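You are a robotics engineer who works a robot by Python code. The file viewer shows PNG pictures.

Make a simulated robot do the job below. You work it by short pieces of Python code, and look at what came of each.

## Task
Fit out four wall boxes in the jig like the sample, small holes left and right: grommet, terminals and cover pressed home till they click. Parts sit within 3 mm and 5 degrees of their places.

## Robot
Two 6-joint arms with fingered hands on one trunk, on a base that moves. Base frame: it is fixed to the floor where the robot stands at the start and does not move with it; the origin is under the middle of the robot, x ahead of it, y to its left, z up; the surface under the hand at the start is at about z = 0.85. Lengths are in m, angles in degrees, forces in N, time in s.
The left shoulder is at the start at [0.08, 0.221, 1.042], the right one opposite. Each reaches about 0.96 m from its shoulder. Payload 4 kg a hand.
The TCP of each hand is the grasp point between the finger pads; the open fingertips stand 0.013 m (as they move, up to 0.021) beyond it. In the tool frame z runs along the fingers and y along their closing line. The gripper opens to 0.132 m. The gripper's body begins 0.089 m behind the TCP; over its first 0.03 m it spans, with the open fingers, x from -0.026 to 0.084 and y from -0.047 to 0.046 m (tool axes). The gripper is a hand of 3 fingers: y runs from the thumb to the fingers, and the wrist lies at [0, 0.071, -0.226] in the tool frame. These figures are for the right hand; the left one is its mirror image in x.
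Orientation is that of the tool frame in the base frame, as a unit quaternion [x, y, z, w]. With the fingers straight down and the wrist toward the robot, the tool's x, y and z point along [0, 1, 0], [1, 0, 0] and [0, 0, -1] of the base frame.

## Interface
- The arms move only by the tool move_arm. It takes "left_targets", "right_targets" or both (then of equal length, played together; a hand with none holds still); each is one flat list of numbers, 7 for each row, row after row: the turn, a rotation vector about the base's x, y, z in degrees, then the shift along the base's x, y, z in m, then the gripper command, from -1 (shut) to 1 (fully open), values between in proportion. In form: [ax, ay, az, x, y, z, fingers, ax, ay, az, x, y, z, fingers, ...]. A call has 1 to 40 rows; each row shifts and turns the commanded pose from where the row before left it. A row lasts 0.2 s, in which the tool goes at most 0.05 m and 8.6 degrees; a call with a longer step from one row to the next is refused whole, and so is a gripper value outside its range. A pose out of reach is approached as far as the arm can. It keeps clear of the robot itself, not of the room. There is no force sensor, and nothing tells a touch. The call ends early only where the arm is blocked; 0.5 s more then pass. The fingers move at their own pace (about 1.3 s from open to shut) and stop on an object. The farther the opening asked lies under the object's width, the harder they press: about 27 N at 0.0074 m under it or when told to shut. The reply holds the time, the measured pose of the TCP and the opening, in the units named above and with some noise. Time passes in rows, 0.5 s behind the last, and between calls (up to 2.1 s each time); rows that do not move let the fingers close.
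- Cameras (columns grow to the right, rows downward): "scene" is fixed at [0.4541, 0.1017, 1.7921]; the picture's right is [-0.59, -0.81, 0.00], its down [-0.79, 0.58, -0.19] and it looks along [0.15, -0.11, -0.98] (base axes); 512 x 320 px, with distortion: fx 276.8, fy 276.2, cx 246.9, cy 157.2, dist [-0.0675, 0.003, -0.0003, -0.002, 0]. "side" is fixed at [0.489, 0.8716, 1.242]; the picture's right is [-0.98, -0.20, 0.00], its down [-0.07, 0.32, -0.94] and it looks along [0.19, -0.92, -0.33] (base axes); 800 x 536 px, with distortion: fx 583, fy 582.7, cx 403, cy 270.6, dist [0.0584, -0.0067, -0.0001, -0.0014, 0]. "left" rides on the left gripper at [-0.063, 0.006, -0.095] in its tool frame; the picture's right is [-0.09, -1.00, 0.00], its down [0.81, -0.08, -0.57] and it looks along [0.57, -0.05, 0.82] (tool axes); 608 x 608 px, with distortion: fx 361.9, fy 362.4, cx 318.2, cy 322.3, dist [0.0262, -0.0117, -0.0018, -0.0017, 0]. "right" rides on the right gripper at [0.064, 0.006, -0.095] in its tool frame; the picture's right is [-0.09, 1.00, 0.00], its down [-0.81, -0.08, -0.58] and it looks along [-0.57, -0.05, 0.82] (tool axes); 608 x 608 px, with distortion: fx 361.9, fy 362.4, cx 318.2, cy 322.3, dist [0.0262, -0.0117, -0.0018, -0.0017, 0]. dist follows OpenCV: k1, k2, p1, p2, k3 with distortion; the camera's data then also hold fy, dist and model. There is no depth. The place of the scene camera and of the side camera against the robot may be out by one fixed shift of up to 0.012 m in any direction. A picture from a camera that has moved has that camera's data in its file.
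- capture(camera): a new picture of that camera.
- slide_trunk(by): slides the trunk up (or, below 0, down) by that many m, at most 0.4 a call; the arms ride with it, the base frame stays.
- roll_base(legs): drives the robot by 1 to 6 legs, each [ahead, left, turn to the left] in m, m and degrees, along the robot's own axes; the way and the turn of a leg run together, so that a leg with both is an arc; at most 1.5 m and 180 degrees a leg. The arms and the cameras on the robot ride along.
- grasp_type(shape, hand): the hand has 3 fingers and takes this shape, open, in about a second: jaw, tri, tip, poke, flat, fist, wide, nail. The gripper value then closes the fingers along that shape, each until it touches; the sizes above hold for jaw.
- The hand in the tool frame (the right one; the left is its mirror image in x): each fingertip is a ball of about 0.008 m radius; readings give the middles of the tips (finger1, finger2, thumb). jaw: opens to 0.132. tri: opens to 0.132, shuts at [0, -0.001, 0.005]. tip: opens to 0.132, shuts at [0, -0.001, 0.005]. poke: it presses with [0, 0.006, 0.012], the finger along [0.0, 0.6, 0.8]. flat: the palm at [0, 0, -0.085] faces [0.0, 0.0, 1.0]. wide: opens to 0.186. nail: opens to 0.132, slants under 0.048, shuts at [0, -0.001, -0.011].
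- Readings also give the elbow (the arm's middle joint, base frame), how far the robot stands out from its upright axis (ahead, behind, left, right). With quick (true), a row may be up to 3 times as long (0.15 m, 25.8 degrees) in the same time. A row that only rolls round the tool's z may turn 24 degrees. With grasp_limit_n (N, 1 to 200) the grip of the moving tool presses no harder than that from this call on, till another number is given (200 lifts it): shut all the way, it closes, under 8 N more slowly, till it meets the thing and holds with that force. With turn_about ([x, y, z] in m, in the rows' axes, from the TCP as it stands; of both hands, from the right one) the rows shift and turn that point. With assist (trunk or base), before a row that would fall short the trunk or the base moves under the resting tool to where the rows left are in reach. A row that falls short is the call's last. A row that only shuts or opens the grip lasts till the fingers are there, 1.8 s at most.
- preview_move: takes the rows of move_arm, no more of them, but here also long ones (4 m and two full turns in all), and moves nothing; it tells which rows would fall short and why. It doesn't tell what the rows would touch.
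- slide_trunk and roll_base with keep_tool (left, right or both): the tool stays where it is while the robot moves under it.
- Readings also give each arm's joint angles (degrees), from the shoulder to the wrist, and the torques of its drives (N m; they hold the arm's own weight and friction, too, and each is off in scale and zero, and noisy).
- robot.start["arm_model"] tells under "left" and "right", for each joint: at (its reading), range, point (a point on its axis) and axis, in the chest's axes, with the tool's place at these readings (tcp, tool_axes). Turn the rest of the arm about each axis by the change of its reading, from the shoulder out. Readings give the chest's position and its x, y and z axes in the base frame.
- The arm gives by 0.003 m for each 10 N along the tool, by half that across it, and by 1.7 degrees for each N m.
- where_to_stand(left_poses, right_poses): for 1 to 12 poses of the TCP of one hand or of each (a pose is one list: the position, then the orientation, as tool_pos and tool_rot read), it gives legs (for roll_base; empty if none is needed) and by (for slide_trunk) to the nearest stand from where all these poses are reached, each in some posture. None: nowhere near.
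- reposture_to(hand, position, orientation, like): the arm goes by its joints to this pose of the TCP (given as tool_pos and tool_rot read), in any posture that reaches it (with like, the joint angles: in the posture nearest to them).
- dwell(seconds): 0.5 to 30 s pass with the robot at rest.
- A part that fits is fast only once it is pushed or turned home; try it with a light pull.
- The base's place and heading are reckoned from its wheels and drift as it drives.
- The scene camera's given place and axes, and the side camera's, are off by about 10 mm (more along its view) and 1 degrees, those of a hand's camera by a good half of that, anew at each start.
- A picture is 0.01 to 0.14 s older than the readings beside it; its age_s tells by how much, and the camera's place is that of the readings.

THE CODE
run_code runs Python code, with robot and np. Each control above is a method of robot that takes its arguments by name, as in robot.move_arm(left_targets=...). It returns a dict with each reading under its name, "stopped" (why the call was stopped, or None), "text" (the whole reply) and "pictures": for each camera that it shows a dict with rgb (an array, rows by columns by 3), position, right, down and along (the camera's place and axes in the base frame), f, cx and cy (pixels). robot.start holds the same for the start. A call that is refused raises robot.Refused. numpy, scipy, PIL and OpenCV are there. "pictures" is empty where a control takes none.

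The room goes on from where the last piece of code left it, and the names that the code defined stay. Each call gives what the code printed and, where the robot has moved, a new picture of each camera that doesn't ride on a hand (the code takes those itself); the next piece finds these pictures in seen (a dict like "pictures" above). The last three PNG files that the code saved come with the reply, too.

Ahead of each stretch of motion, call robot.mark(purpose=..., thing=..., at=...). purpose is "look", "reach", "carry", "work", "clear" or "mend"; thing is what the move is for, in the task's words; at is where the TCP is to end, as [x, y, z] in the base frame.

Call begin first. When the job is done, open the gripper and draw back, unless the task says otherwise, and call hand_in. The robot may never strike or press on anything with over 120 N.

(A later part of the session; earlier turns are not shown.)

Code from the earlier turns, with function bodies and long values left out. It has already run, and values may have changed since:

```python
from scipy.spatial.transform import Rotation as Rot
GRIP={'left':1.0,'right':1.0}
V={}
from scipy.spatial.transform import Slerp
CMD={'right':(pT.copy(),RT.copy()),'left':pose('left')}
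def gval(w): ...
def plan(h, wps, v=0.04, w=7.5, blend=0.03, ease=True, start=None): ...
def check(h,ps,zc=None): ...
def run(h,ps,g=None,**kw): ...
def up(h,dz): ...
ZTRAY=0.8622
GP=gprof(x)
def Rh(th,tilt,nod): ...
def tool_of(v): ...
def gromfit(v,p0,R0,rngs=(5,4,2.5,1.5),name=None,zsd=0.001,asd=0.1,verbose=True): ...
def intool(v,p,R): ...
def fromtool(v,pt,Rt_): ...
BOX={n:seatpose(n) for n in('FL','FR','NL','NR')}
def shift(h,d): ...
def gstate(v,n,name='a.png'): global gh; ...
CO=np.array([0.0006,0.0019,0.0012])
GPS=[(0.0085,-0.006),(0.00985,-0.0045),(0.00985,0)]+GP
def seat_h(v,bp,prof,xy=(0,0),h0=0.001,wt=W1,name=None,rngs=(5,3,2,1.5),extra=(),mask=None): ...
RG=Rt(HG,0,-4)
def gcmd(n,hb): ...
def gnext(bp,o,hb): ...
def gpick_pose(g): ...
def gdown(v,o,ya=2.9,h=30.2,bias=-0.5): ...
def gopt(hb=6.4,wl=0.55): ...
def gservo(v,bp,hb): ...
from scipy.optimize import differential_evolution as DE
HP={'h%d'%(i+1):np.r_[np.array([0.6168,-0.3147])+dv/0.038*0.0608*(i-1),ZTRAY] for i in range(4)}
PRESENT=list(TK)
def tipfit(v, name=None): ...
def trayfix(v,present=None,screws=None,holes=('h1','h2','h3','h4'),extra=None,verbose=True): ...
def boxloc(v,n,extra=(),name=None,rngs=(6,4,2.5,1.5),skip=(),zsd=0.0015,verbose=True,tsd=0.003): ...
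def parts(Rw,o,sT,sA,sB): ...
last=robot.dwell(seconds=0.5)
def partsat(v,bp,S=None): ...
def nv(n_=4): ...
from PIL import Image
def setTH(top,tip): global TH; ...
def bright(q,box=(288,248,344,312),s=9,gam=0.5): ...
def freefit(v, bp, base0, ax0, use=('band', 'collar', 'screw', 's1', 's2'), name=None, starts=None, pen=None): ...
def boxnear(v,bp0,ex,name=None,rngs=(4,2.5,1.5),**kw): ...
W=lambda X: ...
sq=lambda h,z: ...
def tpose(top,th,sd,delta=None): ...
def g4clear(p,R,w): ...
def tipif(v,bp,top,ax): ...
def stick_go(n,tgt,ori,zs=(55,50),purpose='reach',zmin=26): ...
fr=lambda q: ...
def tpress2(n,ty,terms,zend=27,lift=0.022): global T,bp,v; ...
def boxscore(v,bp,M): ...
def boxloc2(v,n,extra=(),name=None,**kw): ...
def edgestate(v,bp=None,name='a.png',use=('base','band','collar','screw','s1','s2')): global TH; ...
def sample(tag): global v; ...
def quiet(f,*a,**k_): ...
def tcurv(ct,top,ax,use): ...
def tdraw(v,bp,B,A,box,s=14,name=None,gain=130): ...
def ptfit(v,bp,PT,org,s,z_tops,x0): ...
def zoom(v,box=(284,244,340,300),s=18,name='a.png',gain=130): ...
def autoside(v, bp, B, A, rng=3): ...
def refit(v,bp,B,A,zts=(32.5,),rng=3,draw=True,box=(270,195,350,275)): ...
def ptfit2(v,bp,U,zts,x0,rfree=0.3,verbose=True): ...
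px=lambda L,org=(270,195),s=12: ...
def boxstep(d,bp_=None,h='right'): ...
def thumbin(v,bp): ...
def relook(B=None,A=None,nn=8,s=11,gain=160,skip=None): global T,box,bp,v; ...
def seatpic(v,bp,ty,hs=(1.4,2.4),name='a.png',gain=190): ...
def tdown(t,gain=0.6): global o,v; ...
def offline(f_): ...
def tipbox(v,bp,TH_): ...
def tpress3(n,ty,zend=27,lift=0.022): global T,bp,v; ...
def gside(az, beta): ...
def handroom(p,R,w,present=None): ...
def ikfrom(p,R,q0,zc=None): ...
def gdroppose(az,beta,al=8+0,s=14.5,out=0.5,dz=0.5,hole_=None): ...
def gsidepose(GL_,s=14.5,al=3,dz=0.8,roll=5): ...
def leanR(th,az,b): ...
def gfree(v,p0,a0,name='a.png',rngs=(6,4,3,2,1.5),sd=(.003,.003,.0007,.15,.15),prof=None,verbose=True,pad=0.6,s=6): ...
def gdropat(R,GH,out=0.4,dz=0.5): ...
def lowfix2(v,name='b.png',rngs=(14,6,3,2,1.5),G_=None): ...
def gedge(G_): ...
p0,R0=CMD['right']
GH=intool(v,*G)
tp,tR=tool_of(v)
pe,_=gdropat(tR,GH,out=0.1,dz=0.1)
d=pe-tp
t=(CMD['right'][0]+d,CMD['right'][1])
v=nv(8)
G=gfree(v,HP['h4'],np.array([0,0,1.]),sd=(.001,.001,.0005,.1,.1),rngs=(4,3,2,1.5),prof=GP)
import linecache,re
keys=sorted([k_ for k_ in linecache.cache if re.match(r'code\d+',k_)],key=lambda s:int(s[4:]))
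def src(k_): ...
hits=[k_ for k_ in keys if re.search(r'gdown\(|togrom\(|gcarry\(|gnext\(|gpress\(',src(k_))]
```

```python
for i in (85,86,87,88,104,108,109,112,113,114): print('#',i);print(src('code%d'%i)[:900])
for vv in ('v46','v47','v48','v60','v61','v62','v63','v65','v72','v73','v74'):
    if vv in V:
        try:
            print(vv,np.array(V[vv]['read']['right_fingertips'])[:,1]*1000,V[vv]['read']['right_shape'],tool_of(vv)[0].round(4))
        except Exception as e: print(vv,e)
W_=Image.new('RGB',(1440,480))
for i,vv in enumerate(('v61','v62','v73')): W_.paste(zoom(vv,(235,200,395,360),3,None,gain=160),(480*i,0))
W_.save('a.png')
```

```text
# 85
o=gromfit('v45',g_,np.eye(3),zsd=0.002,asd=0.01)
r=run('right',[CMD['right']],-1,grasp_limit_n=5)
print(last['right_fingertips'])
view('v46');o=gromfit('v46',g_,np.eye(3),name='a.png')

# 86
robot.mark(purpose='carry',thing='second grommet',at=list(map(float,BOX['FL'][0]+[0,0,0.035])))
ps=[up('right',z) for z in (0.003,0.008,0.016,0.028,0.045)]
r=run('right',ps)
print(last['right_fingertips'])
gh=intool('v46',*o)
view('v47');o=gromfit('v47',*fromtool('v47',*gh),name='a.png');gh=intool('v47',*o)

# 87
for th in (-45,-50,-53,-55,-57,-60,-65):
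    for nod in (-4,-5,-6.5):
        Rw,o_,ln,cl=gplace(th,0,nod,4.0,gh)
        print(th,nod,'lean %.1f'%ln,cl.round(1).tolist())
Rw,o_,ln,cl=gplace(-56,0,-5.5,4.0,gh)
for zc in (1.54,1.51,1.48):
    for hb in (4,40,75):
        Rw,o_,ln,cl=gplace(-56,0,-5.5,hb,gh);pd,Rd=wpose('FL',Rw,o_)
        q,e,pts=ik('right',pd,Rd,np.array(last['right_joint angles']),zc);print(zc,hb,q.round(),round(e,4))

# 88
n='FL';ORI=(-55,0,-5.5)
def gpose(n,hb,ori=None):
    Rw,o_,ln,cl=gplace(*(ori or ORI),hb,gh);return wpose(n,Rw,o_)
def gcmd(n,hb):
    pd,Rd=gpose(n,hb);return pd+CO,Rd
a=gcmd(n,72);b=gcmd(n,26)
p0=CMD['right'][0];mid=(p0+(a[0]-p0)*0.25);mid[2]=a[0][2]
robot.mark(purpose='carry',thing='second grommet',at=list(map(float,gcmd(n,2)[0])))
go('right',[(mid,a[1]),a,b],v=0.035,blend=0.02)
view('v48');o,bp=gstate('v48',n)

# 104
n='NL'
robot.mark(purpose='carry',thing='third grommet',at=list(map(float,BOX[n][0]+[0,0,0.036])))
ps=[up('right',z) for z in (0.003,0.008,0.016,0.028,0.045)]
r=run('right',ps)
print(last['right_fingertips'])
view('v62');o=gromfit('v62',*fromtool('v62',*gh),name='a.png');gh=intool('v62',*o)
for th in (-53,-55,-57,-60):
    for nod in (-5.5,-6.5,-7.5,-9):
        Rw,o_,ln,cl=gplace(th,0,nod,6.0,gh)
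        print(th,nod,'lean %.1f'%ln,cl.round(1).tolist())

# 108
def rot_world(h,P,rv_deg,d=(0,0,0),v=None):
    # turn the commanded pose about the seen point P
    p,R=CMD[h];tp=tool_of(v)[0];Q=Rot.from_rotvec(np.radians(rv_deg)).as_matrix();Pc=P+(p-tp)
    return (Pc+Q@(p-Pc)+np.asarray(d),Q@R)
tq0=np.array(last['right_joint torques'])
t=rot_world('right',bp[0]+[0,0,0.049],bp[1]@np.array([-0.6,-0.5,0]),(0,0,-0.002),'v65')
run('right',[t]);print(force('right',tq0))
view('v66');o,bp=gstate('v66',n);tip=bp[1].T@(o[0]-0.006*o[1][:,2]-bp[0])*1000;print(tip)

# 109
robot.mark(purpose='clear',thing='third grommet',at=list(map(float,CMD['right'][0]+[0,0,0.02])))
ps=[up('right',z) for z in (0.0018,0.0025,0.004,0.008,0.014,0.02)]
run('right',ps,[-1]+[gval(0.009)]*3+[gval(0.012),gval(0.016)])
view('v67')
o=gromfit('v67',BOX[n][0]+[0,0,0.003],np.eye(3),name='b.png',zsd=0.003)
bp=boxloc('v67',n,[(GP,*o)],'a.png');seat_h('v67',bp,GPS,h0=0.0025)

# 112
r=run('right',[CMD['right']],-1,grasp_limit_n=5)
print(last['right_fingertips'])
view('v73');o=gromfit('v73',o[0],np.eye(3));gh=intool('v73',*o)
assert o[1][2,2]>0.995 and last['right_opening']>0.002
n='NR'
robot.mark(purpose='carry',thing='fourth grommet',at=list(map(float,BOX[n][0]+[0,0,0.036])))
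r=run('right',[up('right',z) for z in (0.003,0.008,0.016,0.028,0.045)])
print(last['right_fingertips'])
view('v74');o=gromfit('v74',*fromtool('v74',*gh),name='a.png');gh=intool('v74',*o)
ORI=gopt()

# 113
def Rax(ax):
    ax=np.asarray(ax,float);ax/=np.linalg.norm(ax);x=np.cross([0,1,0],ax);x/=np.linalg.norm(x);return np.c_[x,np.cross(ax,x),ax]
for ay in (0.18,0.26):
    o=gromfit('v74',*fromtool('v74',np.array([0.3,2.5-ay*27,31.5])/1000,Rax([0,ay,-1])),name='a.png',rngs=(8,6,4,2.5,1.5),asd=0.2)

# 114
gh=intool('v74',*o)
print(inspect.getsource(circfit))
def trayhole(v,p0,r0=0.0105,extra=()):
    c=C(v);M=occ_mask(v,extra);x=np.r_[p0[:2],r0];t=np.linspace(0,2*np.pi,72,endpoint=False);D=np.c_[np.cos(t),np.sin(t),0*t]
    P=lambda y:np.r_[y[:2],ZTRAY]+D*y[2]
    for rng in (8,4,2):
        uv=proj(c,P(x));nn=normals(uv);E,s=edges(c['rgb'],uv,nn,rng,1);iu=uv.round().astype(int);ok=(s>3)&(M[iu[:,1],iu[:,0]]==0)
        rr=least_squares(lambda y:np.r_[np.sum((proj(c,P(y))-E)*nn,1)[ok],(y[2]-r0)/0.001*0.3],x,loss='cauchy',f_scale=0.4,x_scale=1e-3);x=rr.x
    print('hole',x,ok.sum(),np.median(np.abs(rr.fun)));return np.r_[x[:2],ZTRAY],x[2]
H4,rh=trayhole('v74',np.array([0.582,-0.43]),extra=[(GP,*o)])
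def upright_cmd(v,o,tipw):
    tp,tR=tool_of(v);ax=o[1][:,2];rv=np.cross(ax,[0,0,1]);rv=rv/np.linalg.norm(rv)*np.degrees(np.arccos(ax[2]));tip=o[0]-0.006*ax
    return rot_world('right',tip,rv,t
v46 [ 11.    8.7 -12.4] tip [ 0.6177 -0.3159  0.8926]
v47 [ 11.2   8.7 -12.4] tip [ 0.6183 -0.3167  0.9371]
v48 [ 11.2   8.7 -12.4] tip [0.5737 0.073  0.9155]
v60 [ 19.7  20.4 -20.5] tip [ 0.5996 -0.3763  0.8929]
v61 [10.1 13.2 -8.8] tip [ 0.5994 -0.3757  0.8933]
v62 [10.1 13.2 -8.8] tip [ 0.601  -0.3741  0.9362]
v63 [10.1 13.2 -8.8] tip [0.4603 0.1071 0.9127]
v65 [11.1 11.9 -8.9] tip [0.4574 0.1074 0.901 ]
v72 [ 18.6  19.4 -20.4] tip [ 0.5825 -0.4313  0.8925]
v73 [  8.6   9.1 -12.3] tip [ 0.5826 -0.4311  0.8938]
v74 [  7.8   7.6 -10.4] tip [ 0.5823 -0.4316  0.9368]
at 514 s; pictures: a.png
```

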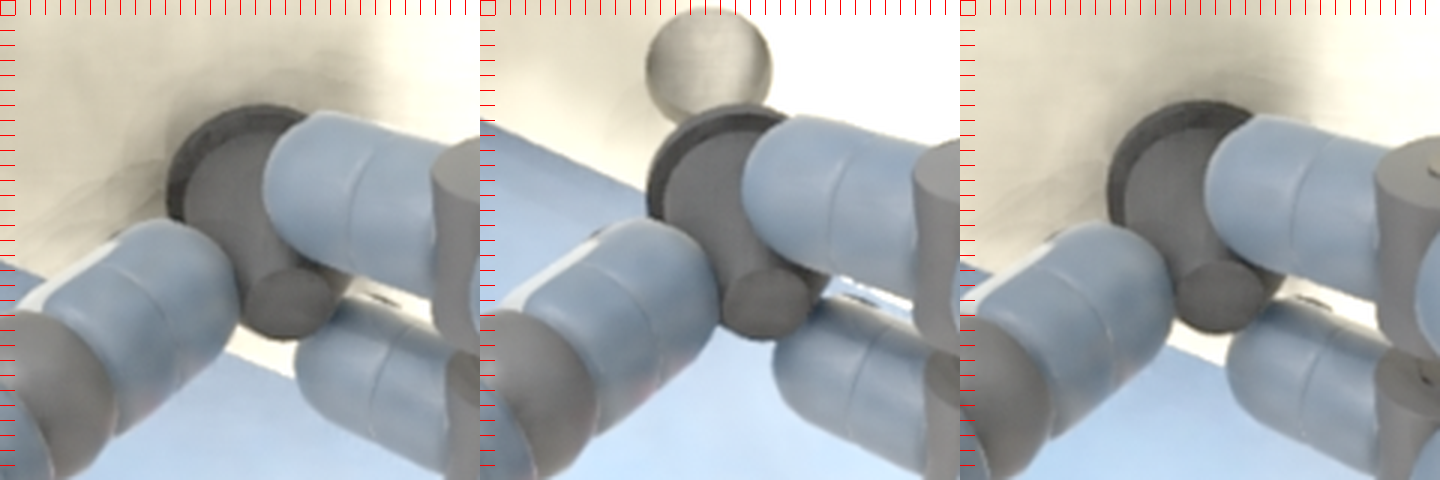

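```python
g4=np.r_[G[0][:2]*0.5+HP['h4'][:2]*0.5,ZTRAY];GLx=[(GP,g4,np.eye(3))]
pd,Rd=gpick_pose(g4);p0,R0=CMD['right'];off0=p0-tool_of(v)[0];print(off0)
sl=Slerp([0,1],Rot.from_matrix([R0,Rd]))
wps=[(p0+[0,0,0.014],sl(0.03).as_matrix()),(p0+[-0.002,0,0.027],sl(0.3).as_matrix()),(pd+CO+[0,0,0.024],sl(0.85).as_matrix()),(pd+CO+[0,0,0.016],Rd)]
ps=plan('right',wps,v=0.012,w=7.5,blend=0.005);print(len(ps));e=check('right',ps+[(pd+CO,Rd)])
print([g4clear(p-off0,R,0.03) for p,R in ps]);print([handroom(p-off0,R,0.03).min() for p,R in ps])
assert e<1e-3 and min(g4clear(p-off0,R,0.03) for p,R in ps)>2
gs=list(np.interp(np.arange(len(ps)),[0,len(ps)-5,len(ps)-4],[GRIP['right'],GRIP['right'],gval(0.022)]))
robot.mark(purpose='reach',thing='grommet',at=list(map(float,pd)))
run('right',ps,gs)
v=nv(6);trayfix(v,PRESENT,PRESENT,holes=('h1','h2','h3'));o=gromfit(v,g4,np.eye(3),zsd=1e-4,asd=0.01,rngs=(8,5,4,2.5,1.5),name='a.png');t=gdown(v,o,ya=2.6,h=29.2,bias=0)
```

```text
[-0.0018  0.005  -0.0004]
13
ik err 0.0000 min [  13.    2.   59.  -58.  -66. -116.] max [ 19.  23.  80. -32. -52. -14.]
[9.0, 13.3, 13.7, 14.8, 15.7, 15.3, 15.2, 15.6, 16.4, 17.6, 17.8, 15.4, 14.4]
[np.float64(16.1), np.float64(25.3), np.float64(30.5), np.float64(35.6), np.float64(37.1), np.float64(35.9), np.float64(34.5), np.float64(33.5), np.float64(32.7), np.float64(32.4), np.float64(31.7), np.float64(29.8), np.float64(29.2)]
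stopped: None | t 517.5 | right [0.5867, -0.433, 0.9108] [-0.142, 0.989, 0.037, -0.004] open 0.0212 q [18.2, 22.1, 0.0, 63.1, -31.5, -66.4, -116.4] chest [0.0026, -0.0009, 1.5405]
   meas-cmd mm [ 2.7 -3.1  1. ] deg [ 0.29 -0.07  0.08] tq [-0.16, 15.42, -1.31, 6.61, -0.27, 0.15, -0.17]
v300 fix [ 0.25  0.43 -0.48] [ 0.1  -0.05 -0.1 ] ['e+', 'e-', 'f-', 'st4', 't5', 't6', 'st7', 'st8'] 0.19
v300 grommet [ 0.5833 -0.4287  0.8622] axis [-0.001 -0.004  1.   ] lean 0.2 in tool [ 0.5   2.66 46.91] [-0.003  0.073 -0.997] res 0.06 n 173 8
move [ -1.19   3.09 -17.37]
at 517 s; pictures: scene, side, a.png
```

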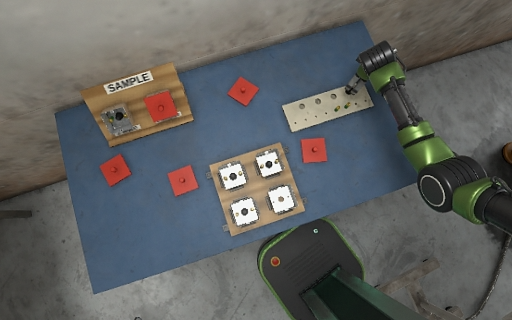

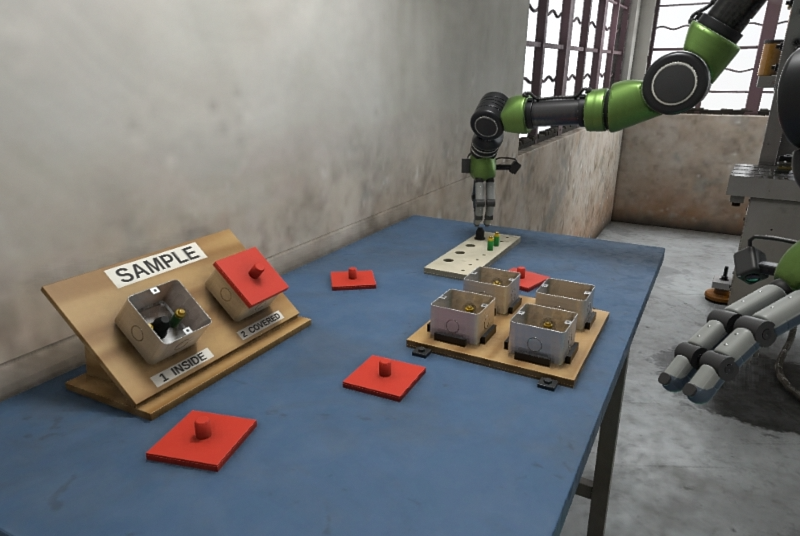

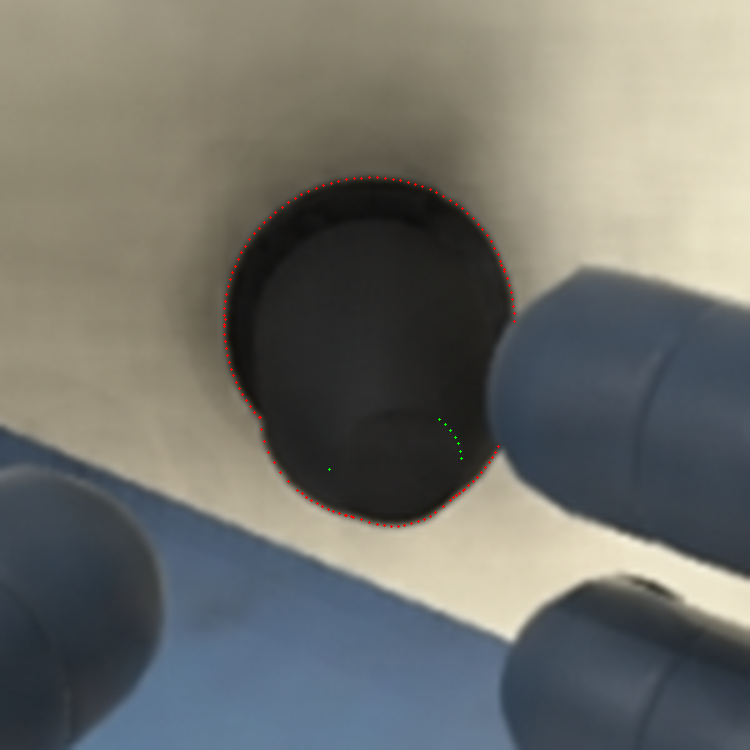

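```python
goal=(o[0]+(HP['h4']-o[0])*0.3,o[1])
t=gdown(v,goal,ya=2.8,h=29.0,bias=0);e=t[0]-CMD['right'][0];p=CMD['right'][0]+e*[0.75,0.75,1]
run('right',[(p+[0,0,z],t[1]) for z in (0.009,0.003,0)])
v=nv(6);trayfix(v,PRESENT,PRESENT,holes=('h1','h2','h3'));o=gromfit(v,o[0],np.eye(3),zsd=1e-4,asd=0.01,name='a.png');t=gdown(v,goal,ya=2.8,h=29.0,bias=0)
```

```text
move [ -1.48   2.62 -17.57]
stopped: None | t 518.4 | right [0.5849, -0.432, 0.8922] [-0.142, 0.989, 0.037, -0.003] open 0.0212 q [18.0, 22.5, 0.0, 59.6, -32.4, -63.9, -114.4] chest [0.0023, -0.0008, 1.5406]
   meas-cmd mm [ 2.  -4.1 -0. ] deg [ 0.31 -0.18  0.08] tq [-0.14, 15.24, -1.05, 6.73, -0.42, 0.35, 0.0]
v301 fix [ 0.37 -0.17 -0.25] [-0.13 -0.   -0.02] ['e+', 'e-', 'f-', 't6', 'st7', 'st8'] 0.24
v301 grommet [ 0.5832 -0.4287  0.8624] axis [-0.002 -0.     1.   ] lean 0.1 in tool [-0.22  1.68 30.25] [-0.001  0.073 -0.997] res 0.07 n 194 11
move [-0.15  0.55 -1.24]
at 518 s; pictures: scene, side, a.png
```

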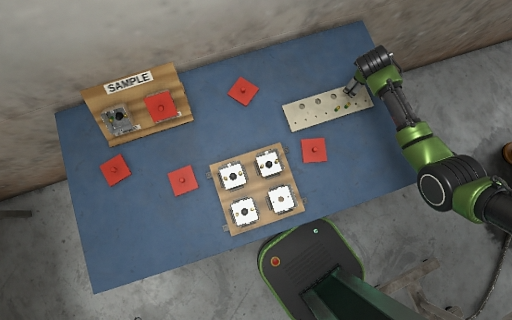

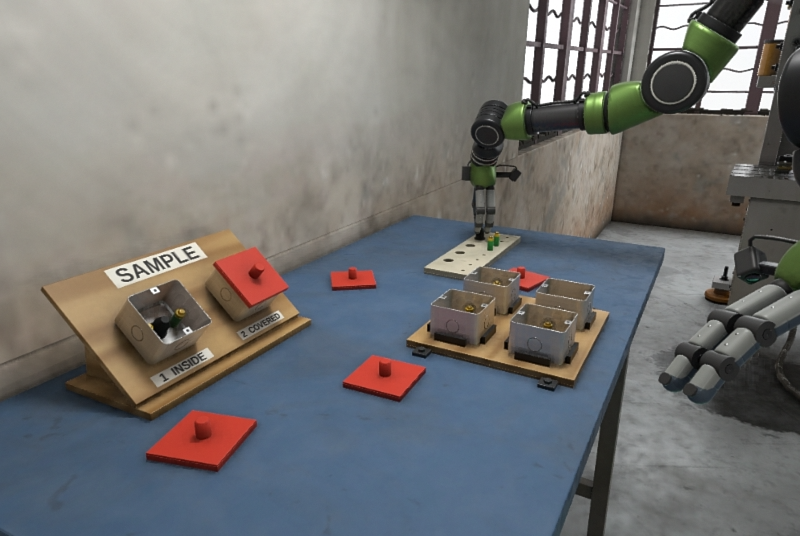

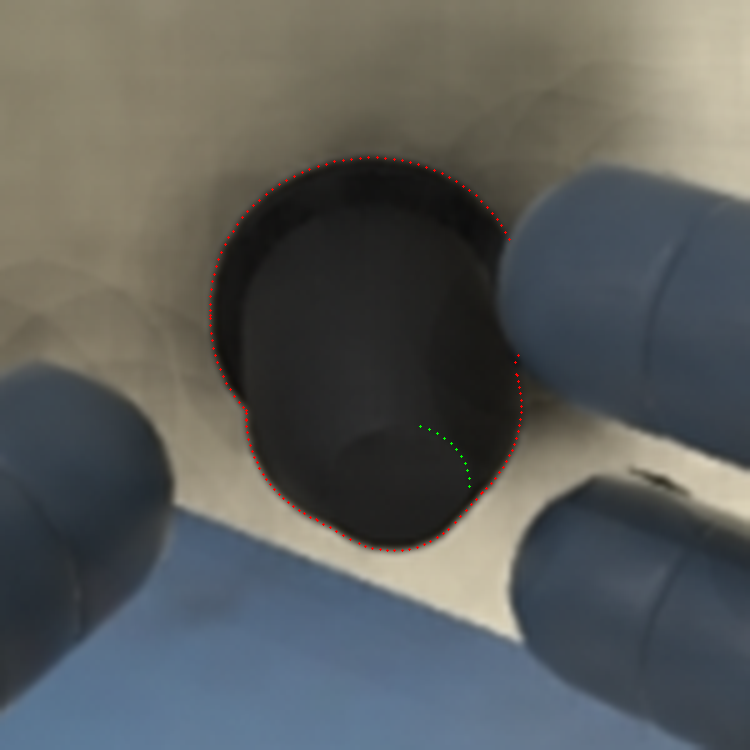

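```python
t=shift('right',[0,0.0002,-0.0013])
run('right',[t,t,t,t],[GRIP['right']]*3+[-1],grasp_limit_n=5)
print(last['right_fingertips'])
v=nv(6);trayfix(v,PRESENT,PRESENT,holes=('h1','h2','h3'));o=gromfit(v,o[0],np.eye(3),zsd=2e-4,name='a.png');gh=intool(v,*o);f_=tipfit(v)
```

```text
stopped: None | t 520.2 | right [0.586, -0.4306, 0.8924] [-0.142, 0.989, 0.037, -0.003] open 0.0056 q [18.0, 22.7, 0.0, 59.1, -32.5, -63.6, -114.1] chest [0.0024, -0.0008, 1.5406]
   meas-cmd mm [ 3.1 -2.9  1.5] deg [ 0.31 -0.18  0.08] tq [0.37, 15.02, -1.29, 7.03, -0.21, 0.19, 0.02]
[[0.0112, 0.0103, 0.0061], [-0.012, 0.0112, 0.0048], [-0.0002, -0.012, 0.0047]]
v302 fix [0.4  0.57 0.6 ] [-0.03  0.04 -0.07] ['e+', 'e-', 'f-', 't6', 'st7', 'st8'] 0.25
v302 grommet [ 0.5832 -0.4296  0.8623] axis [0.001 0.006 1.   ] lean 0.3 in tool [ 0.5   0.68 28.34] [-0.006  0.079 -0.997] res 0.07 n 92 25
   tips A,B,T (y,z) [[10.65, 5.08], [10.81, 6.19], [-12.45, 4.4]] read [ 10.3  11.2 -12. ]
at 520 s; pictures: scene, side, a.png
```

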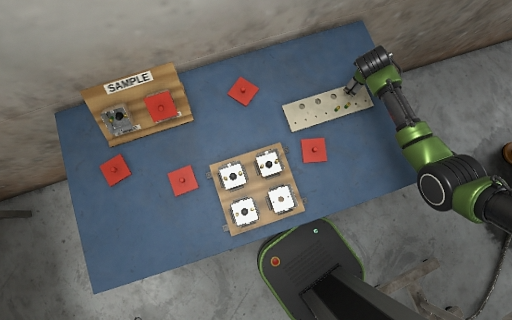

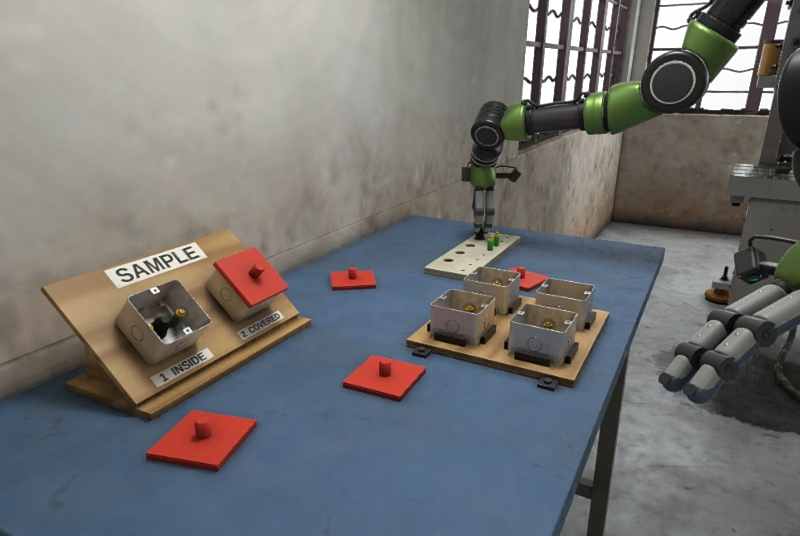

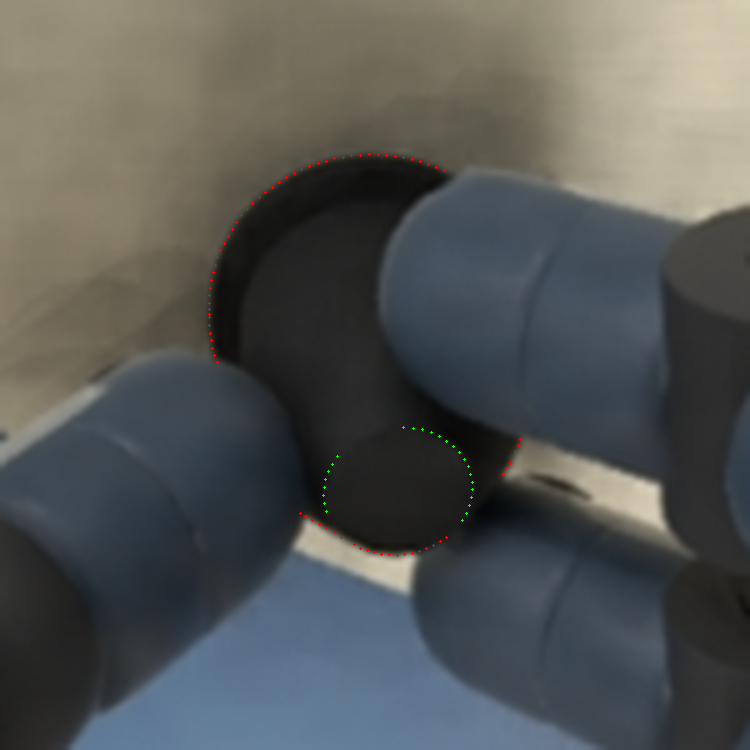

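```python
n='NR';terms=()
robot.mark(purpose='carry',thing='grommet',at=list(map(float,BOX[n][0]+[0,0,0.036])))
run('right',[up('right',z) for z in (0.002,0.005,0.010)])
print(last['right_fingertips'])
v=nv(6);trayfix(v,PRESENT,PRESENT,holes=('h1','h2','h3'),extra=[(GP,*fromtool(v,*gh))]);o=gromfit(v,*fromtool(v,*gh),name='a.png');gh=intool(v,*o);f_=tipfit(v)
for hb in (6.4,8): ORI=gopt(hb)
```

```text
stopped: None | t 521.3 | right [0.5839, -0.4322, 0.9012] [-0.142, 0.989, 0.037, -0.003] open 0.0057 q [18.0, 22.2, 0.0, 61.5, -32.0, -65.2, -115.2] chest [0.0023, -0.0007, 1.5406]
   meas-cmd mm [ 1.  -4.5  0.3] deg [ 0.31 -0.18  0.08] tq [0.23, 14.25, -1.27, 6.51, -0.19, 0.11, -0.02]
[[0.0112, 0.0103, 0.0061], [-0.0126, 0.0106, 0.0057], [-0.0002, -0.012, 0.0047]]
v303 fix [-0.67  0.57 -1.39] [-0.05  0.04 -0.1 ] ['e+', 'e-', 'f-', 't5', 't6', 'st7', 'st8'] 0.23
v303 grommet [ 0.5832 -0.4296  0.8715] axis [-0.003  0.029  1.   ] lean 1.7 in tool [ 0.45  0.34 28.48] [-0.01   0.102 -0.995] res 0.11 n 67 22
   tips A,B,T (y,z) [[10.65, 5.06], [10.82, 6.27], [-12.16, 4.19]] read [ 10.3  10.6 -12. ]
[ -1.  -55.    1.   -4.5   2.1] [0.3 0.2 0.2]
[ -0.4 -56.    1.   -5.    1.8] [0.6 0.6 1. ]
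at 521 s; pictures: scene, side, a.png
```

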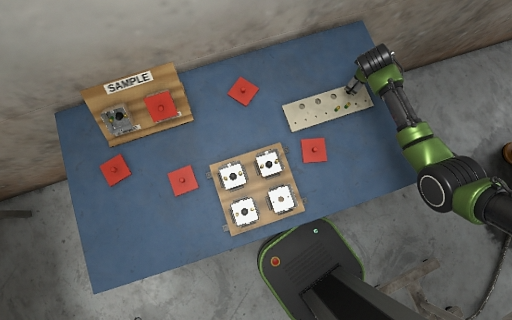

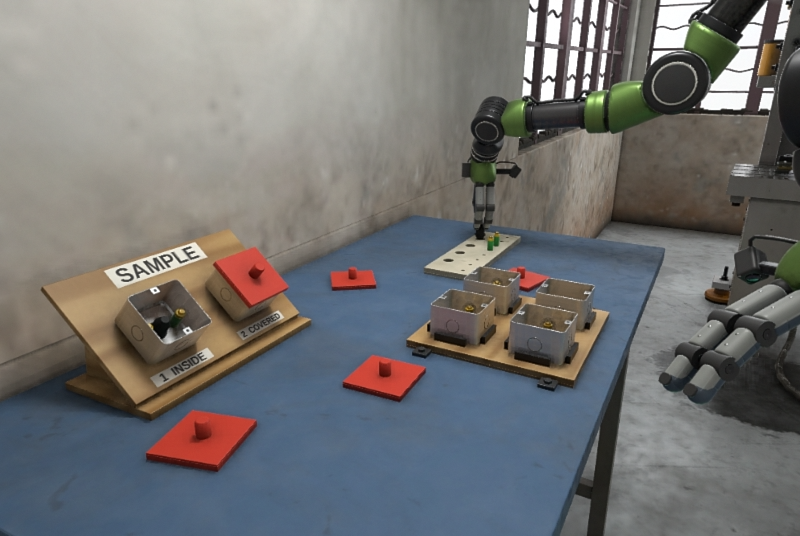

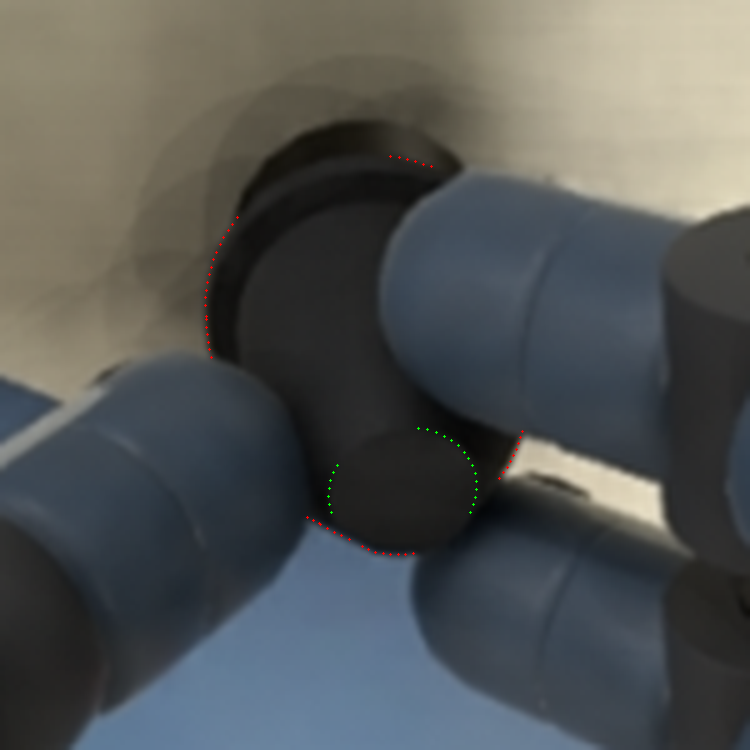

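```python
ORI=(-56,0.5,-5.0)
a=gcmd(n,68);b=gcmd(n,20);p0,R0=CMD['right']
mid=p0+(a[0]-p0)*0.2;mid[2]=a[0][2]
ps=plan('right',[(np.r_[p0[:2],0.94],R0),(mid,a[1]),a],v=0.028,w=6,blend=0.014);ps=[up('right',0.006)]+ps+plan('right',[b],v=0.013,start=a);print(len(ps))
assert check('right',ps)<1e-3
run('right',ps)
v=nv(6);o,bp=gstate(v,n);t=gnext(bp,o,9.5)
```

```text
25
ik err 0.0000 min [ -39.    3.   63.  -36. -110. -119.] max [ 18.  22.  97. -31. -66. -73.]
stopped: None | t 526.8 | right [0.4226, -0.0096, 0.9118] [-0.151, 0.988, 0.044, -0.01] open 0.0038 q [-38.2, 5.7, 0.0, 86.0, -33.2, -103.4, -73.8] chest [0.0022, 0.0016, 1.5415]
   meas-cmd mm [-0.2 -2.3 -0.1] deg [ 0.19 -0.08  0.14] tq [0.58, 10.51, -1.0, 6.29, -0.38, 0.02, 0.02]
v304 grommet [ 0.4207 -0.0085  0.8824] axis [ 0.031 -0.002  1.   ] lean 1.8 in tool [ 0.57  0.74 29.12] [-0.023  0.077 -0.997] res 0.11 n 66 24
v304 NR box shift [-0.79 -1.37 -0.11] yaw 0.07 tilt [0.02 0.04] {'hC': (18, 0.13), 'hR': (11, 0.07), 'lF': (16, 0.07), 'lN': (16, 0.14), 'rim': (43, 0.23)}
   flange in box [ 0.88 -0.1  20.18] tcp in box [ 3.32 -2.41 49.12] finger room [9.5 4.3 9.9] tips [10.3 10.6 12. ]
   stub tip in box [ 0.7  -0.15 14.18]
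at 527 s; pictures: scene, side, a.png
```

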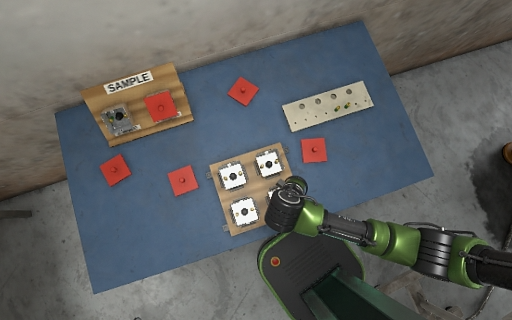

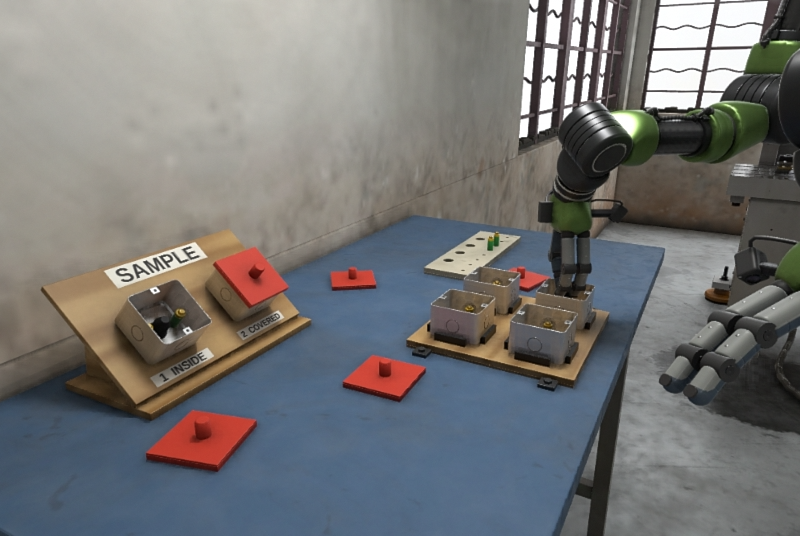

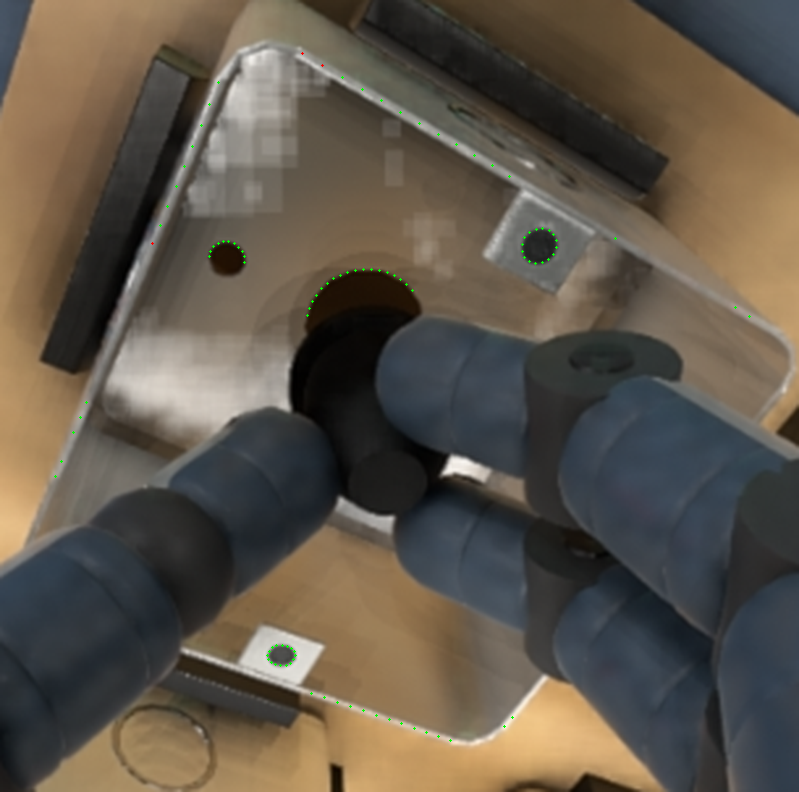

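```python
ORI=gopt(6.8)
t=gservo(v,bp,7.2);p0=CMD['right'][0];d=t[0]-p0;print(d)
run('right',[(p0+d*[a,a,b],t[1]) for a,b in ((0.7,0.35),(1,0.7),(1,0.92),(1,1))])
v=nv(6);o,bp=gstate(v,n);t=gnext(bp,o,6.5)
```

```text
[ -0.5 -58.    0.   -3.5   1.6] [0.4 0.7 0.5]
[-0.0012  0.0011 -0.0129]
stopped: None | t 527.9 | right [0.4242, -0.0087, 0.902] [-0.133, 0.991, 0.031, -0.003] open 0.0037 q [-39.2, 6.5, 0.0, 83.0, -34.0, -103.3, -70.0] chest [0.002, 0.0015, 1.5415]
   meas-cmd mm [ 2.6 -2.5  3. ] deg [ 0.17 -0.24  0.15] tq [-0.31, 9.16, -1.5, 4.71, -0.08, -0.02, 0.05]
v305 grommet [ 0.4208 -0.0092  0.8717] axis [0.017 0.027 0.999] lean 1.8 in tool [ 0.58  0.52 29.24] [-0.025  0.084 -0.996] res 0.08 n 81 33
v305 NR box shift [-0.98 -1.5   0.55] yaw -0.11 tilt [0.12 0.16] {'hC': (7, 0.22), 'hR': (11, 0.07), 'lF': (16, 0.1), 'lN': (16, 0.08), 'rim': (44, 0.12)}
   flange in box [ 1.34 -0.5   8.77] tcp in box [ 2.95 -2.18 37.93] finger room [3.1 1.5 3.8] tips [10.3 10.  12. ]
   stub tip in box [ 1.31 -0.7   2.78]
at 528 s; pictures: scene, side, a.png
```

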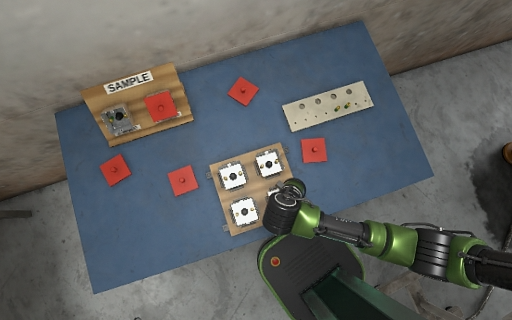

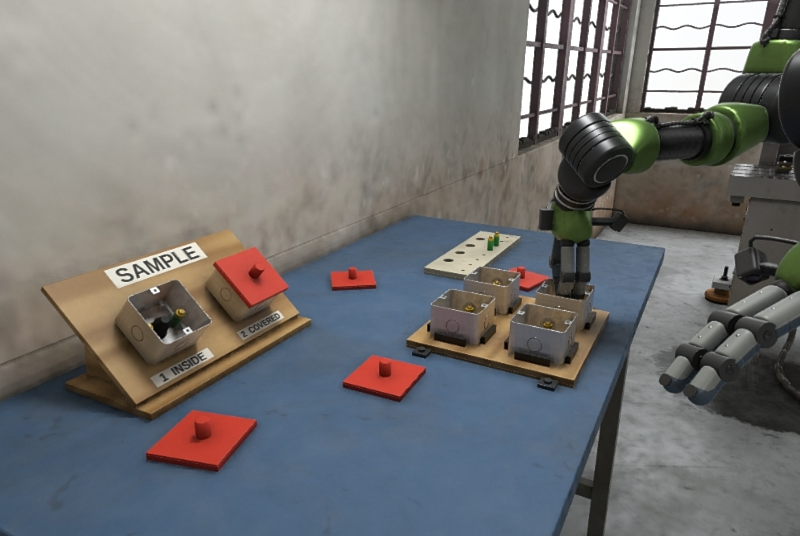

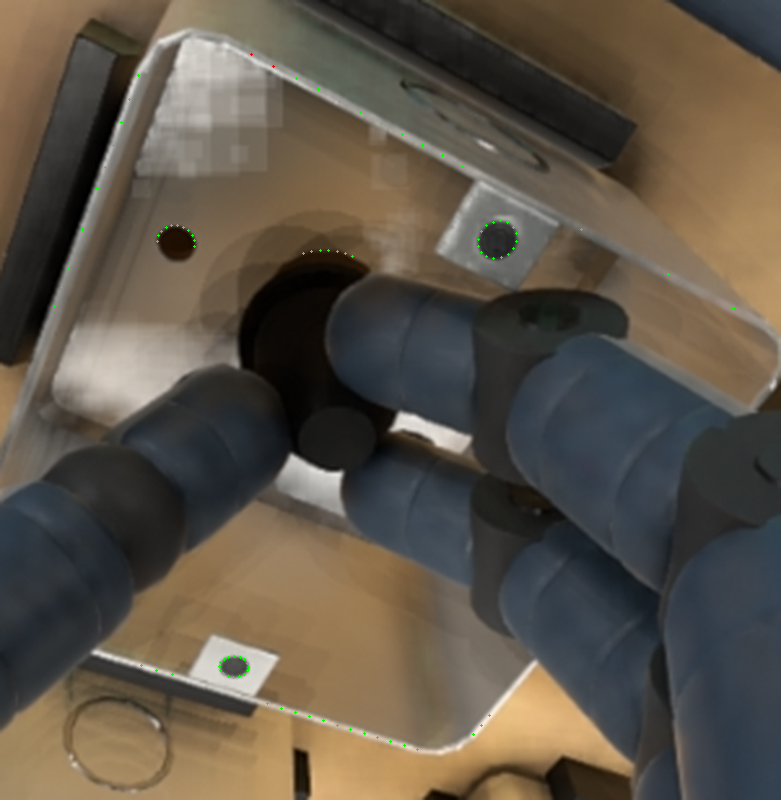

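```python
f_=tipfit(v);S_=(-f_[2,0],f_[0,0],f_[1,0]);print(partsat(v,bp,S_))
tp,tR=tool_of(v);Rb=bp[1].T@tR
for vv in ('v50','v53','v65','v66'):
    try:
        nn_={'v50':'FL','v53':'FL','v65':'NL','v66':'NL'}[vv];b_=boxloc2(vv,nn_,[(GP,BOX[nn_][0]+[0,0,0.007],np.eye(3))]);ff=tipfit(vv);a_,A_=tool_of(vv)
        R_=b_[1].T@A_;print(vv,'tcp',(b_[1].T@(a_-b_[0])*1000).round(1),'th %.1f'%np.degrees(np.arctan2(-R_[1,1],-R_[0,1])),'z axis',np.degrees(R_[:2,2]).round(1),partsat(vv,b_,(-ff[2,0],ff[0,0],ff[1,0])),V[vv]['read']['right_joint torques'])
    except Exception as e: print(vv,e)
print('now',(bp[1].T@(tp-bp[0])*1000).round(1),'th %.1f'%np.degrees(np.arctan2(-Rb[1,1],-Rb[0,1])),np.degrees(Rb[:2,2]).round(1))
```

```text
tips A,B,T (y,z) [[10.47, 4.97], [10.48, 6.13], [-12.11, 5.01]] read [ 10.3  10.  -12. ]
[[9.6, 2.1, 11.2, 2.0], [7.0, 14.4, 1.7, 1.2], [21.1, 2.2, 17.8, 3.3]]
v50 FL box moved (box axes) [-0.35 -1.44  0.61] yaw -0.14 tilt [0.22 0.43] score 2755
   tips A,B,T (y,z) [[11.03, 4.86], [9.13, 6.33], [-11.78, 4.58]] read [ 11.2   8.7 -12.4]
v50 tcp [ 2.4 -0.6 36.9] th -55.0 z axis [-3.   4.9] [[7.8, 2.4, 9.3, -0.5], [5.8, 14.4, 0.9, 2.0], [21.8, 2.2, 19.0, 3.3]] [-0.74, 19.41, -1.55, 5.66, -0.12, 0.11, 0.07]
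v53 FL box moved (box axes) [ 0.02 -0.52  0.37] yaw -0.18 tilt [ 0.06 -0.02] score 2671
   tips A,B,T (y,z) [[10.81, 4.94], [8.66, 6.25], [-11.72, 4.61]] read [ 11.2   8.7 -12.4]
v53 tcp [ 2.  -0.5 35.7] th -54.9 z axis [-2.9  4.5] [[7.7, 2.1, 9.3, -1.3], [5.3, 14.0, 0.9, 1.6], [21.8, 2.0, 19.7, 2.4]] [-1.02, 17.32, -1.18, 5.61, 0.17, 0.64, 0.14]
v65 NL box moved (box axes) [-0.3   1.23  0.52] yaw 0.14 tilt [ 0.07 -0.11] score 2765
   tips A,B,T (y,z) [[10.97, 4.89], [12.44, 6.33], [-9.56, 5.49]] read [11.1 11.9 -8.9]
v65 tcp [ 2.7 -3.3 38.1] th -59.0 z axis [-2.9  3.9] [[10.8, 2.0, 11.8, 0.3], [7.4, 15.2, 1.5, 2.0], [22.2, 2.5, 18.6, 3.5]] [0.48, 12.87, -1.03, 3.62, -0.25, -0.13, 0.06]
v66 NL box moved (box axes) [0.14 1.19 0.19] yaw 0.14 tilt [ 0.12 -0.01] score 2819
   tips A,B,T (y,z) [[11.14, 4.91], [12.13, 4.81], [-9.25, 5.36]] read [11.1 11.9 -8.9]
v66 tcp [ 3.  -3.5 37.3] th -59.1 z axis [-2.   3.3] [[10.8, 2.0, 11.7, 0.1], [7.2, 14.7, 1.6, 1.1], [21.6, 2.3, 18.4, 2.9]] [-1.1, 10.92, -1.17, 3.91, 0.17, 0.01, -0.03]
now [ 2.9 -2.2 37.9] th -57.8 [-1.6  3. ]
at 528 s; pictures: none, as the robot has not moved
```

```python
def gbest(hb,wl=0.12):
    def mk(x):
        Rw=Rh(*x);ax=Rw@gh[1][:,2];return Rw,np.array([0,0,hb-6.])-(Rw@(gh[0]*1000)-6*ax),np.degrees(np.arccos(ax[2]))
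    def cl(x):
        Rw,o_,ln=mk(x);P=parts(Rw,o_,*S_);return np.array([P[0,1]-2.1,P[1,2]-1.2,P[2,1]-2.2])
    r=DE(lambda x:-cl(x).min()+wl*max(mk(x)[2],1.5),[(-64,-50),(-4,4),(-9,-1)],seed=0,maxiter=30,popsize=10,tol=1e-3,polish=False)
    print(hb,r.x.round(1),'lean %.1f'%mk(r.x)[2],cl(r.x).round(1),mk(r.x)[1].round(1));return r.x
for hb in (8,8.7,9.4,10): gbest(hb)
```

```text
8 [-50.    3.1  -7.2] lean 5.1 [0.4 0.4 0.4] [ 4.9 -1.7 36.8]
8.7 [-50.    3.1  -7.3] lean 5.2 [0.7 0.7 0.7] [ 4.9 -1.8 37.5]
9.4 [-50.    3.2  -7.4] lean 5.3 [1. 1. 1.] [ 5.  -1.8 38.2]
10 [-50.1   3.3  -7.6] lean 5.5 [1.3 1.3 1.3] [ 5.1 -1.8 38.8]
at 528 s; pictures: none, as the robot has not moved
```

```python
for hb in (8,8.7,9.4): gbest(hb,0.35)
x=gbest(8.7,0.22)
```

```text
8 [-57.2  -0.1  -4.1] lean 1.5 [-0.4 -0.4 -0.4] [ 1.9 -1.8 37.1]
8.7 [-57.8  -0.1  -4.2] lean 1.5 [-0.2 -0.2 -0.1] [ 1.9 -1.8 37.8]
9.4 [-58.5  -0.1  -4.2] lean 1.5 [0.1 0.1 0.1] [ 1.9 -1.8 38.5]
8.7 [-57.6   0.   -4.2] lean 1.6 [-0.1 -0.1 -0.1] [ 2.  -1.8 37.8]
at 528 s; pictures: none, as the robot has not moved
```

```python
ORI=(-57.8,-0.1,-4.3)
t=gservo(v,bp,9.8);print(t[0]-CMD['right'][0])
run('right',[t,t])
v=nv(8);o,bp=gstate(v,n);t=gnext(bp,o,8.8);print(partsat(v,bp,S_),np.degrees((bp[1].T@o[1][:,2])[:2]).round(1))
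```

```text
[-0.0008  0.0005  0.001 ]
stopped: None | t 528.4 | right [0.4238, -0.0084, 0.9019] [-0.135, 0.99, 0.032, -0.006] open 0.0036 q [-39.0, 6.6, 0.0, 82.9, -33.7, -103.4, -70.3] chest [0.0022, 0.0014, 1.5414]
   meas-cmd mm [ 3.  -2.8  1.9] deg [-0.44 -0.08  0.34] tq [-0.19, 9.47, -0.66, 5.59, 0.16, -0.21, -0.1]
v306 grommet [ 0.4199 -0.0085  0.8727] axis [0.029 0.026 0.999] lean 2.2 in tool [ 0.86  0.5  29.1 ] [-0.033  0.083 -0.996] res 0.11 n 75 32
v306 NR box shift [-1.15 -1.04  1.59] yaw -0.12 tilt [0.08 0.04] {'hR': (11, 0.06), 'lF': (16, 0.1), 'lN': (16, 0.08), 'rim': (42, 0.13)}
   flange in box [ 0.56 -0.47  8.76] tcp in box [ 2.59 -1.99 37.77] finger room [3.1 1.4 3.6] tips [10.3 10.  12. ]
   stub tip in box [ 0.45 -0.67  2.77]
[[9.6, 2.1, 11.2, 1.5], [6.7, 14.3, 1.5, 1.5], [21.5, 2.0, 18.3, 3.2]] [1.1 2. ]
at 528 s; pictures: scene, side, a.png
```

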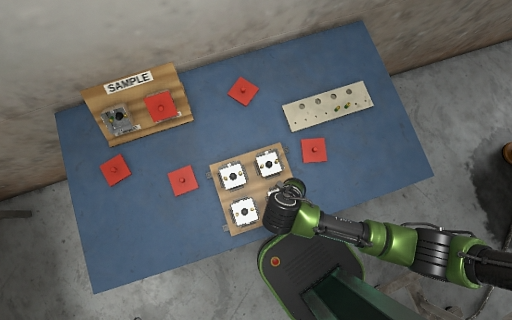

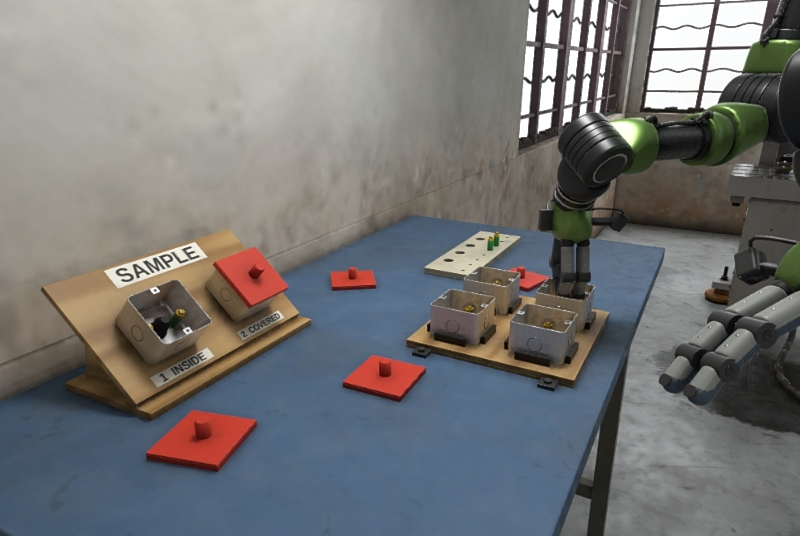

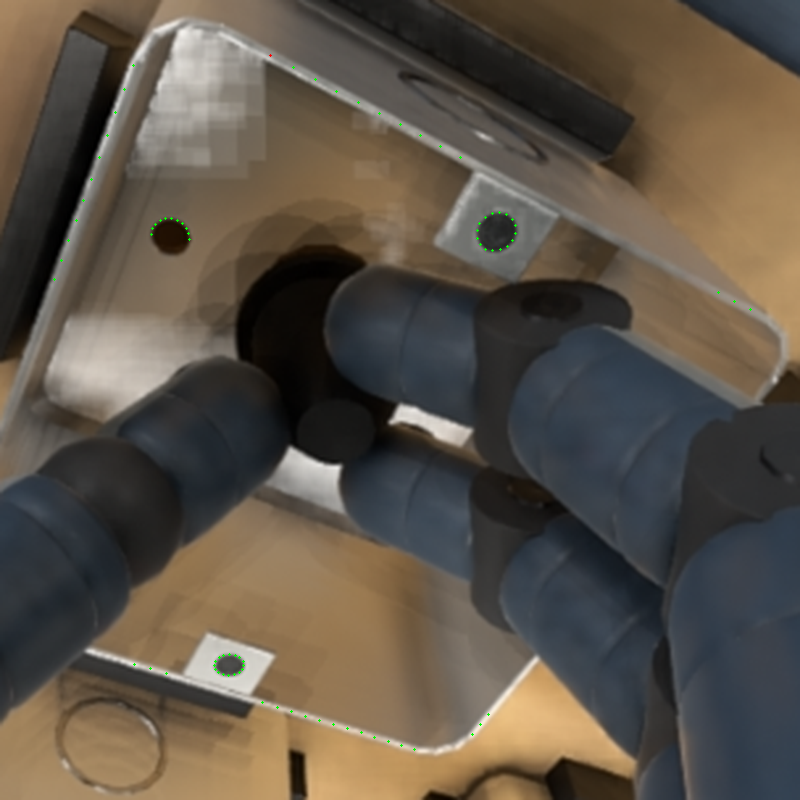

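```python
robot.mark(purpose='clear',thing='grommet',at=list(map(float,CMD['right'][0]+[0,0,0.018])))
ps=[up('right',z) for z in (0.0002,0.0015,0.004,0.008,0.013,0.018)]
run('right',ps,[gval(0.0095)]*4+[gval(0.012),gval(0.016)])
v=nv(6)
o=gromfit(v,BOX[n][0]+[-0.001,-0.001,0.003],np.eye(3),name='b.png',zsd=0.003)
bp=boxloc(v,n,[(GP,*o)],'a.png');seat_h(v,bp,GPS,h0=0.0025)
```

```text
stopped: None | t 530.5 | right [0.4231, -0.0107, 0.9194] [-0.134, 0.99, 0.034, -0.007] open 0.0166 q [-38.8, 6.0, 0.0, 86.4, -34.1, -105.8, -72.2] chest [0.0021, 0.0015, 1.5415]
   meas-cmd mm [ 2.3 -5.1  1.4] deg [-0.23  0.07  0.23] tq [0.16, 9.69, -1.46, 7.1, -0.38, -0.17, -0.04]
v307 grommet [ 0.4207 -0.0064  0.8636] axis [0.006 0.001 1.   ] lean 0.3 in tool [-0.61  1.09 53.98] [-0.001  0.067 -0.998] res 0.08 n 146 30
v307 NR box shift [-0.37 -0.09  0.14] yaw -1.32 tilt [0.07 0.17] {'hR': (11, 0.05), 'lF': (16, 0.11), 'lN': (16, 0.12), 'rim': (45, 0.02)}
   v307 seat height 2.61 mm side 0.44 res 0.12 n 175
at 531 s; pictures: scene, side, b.png, a.png
```

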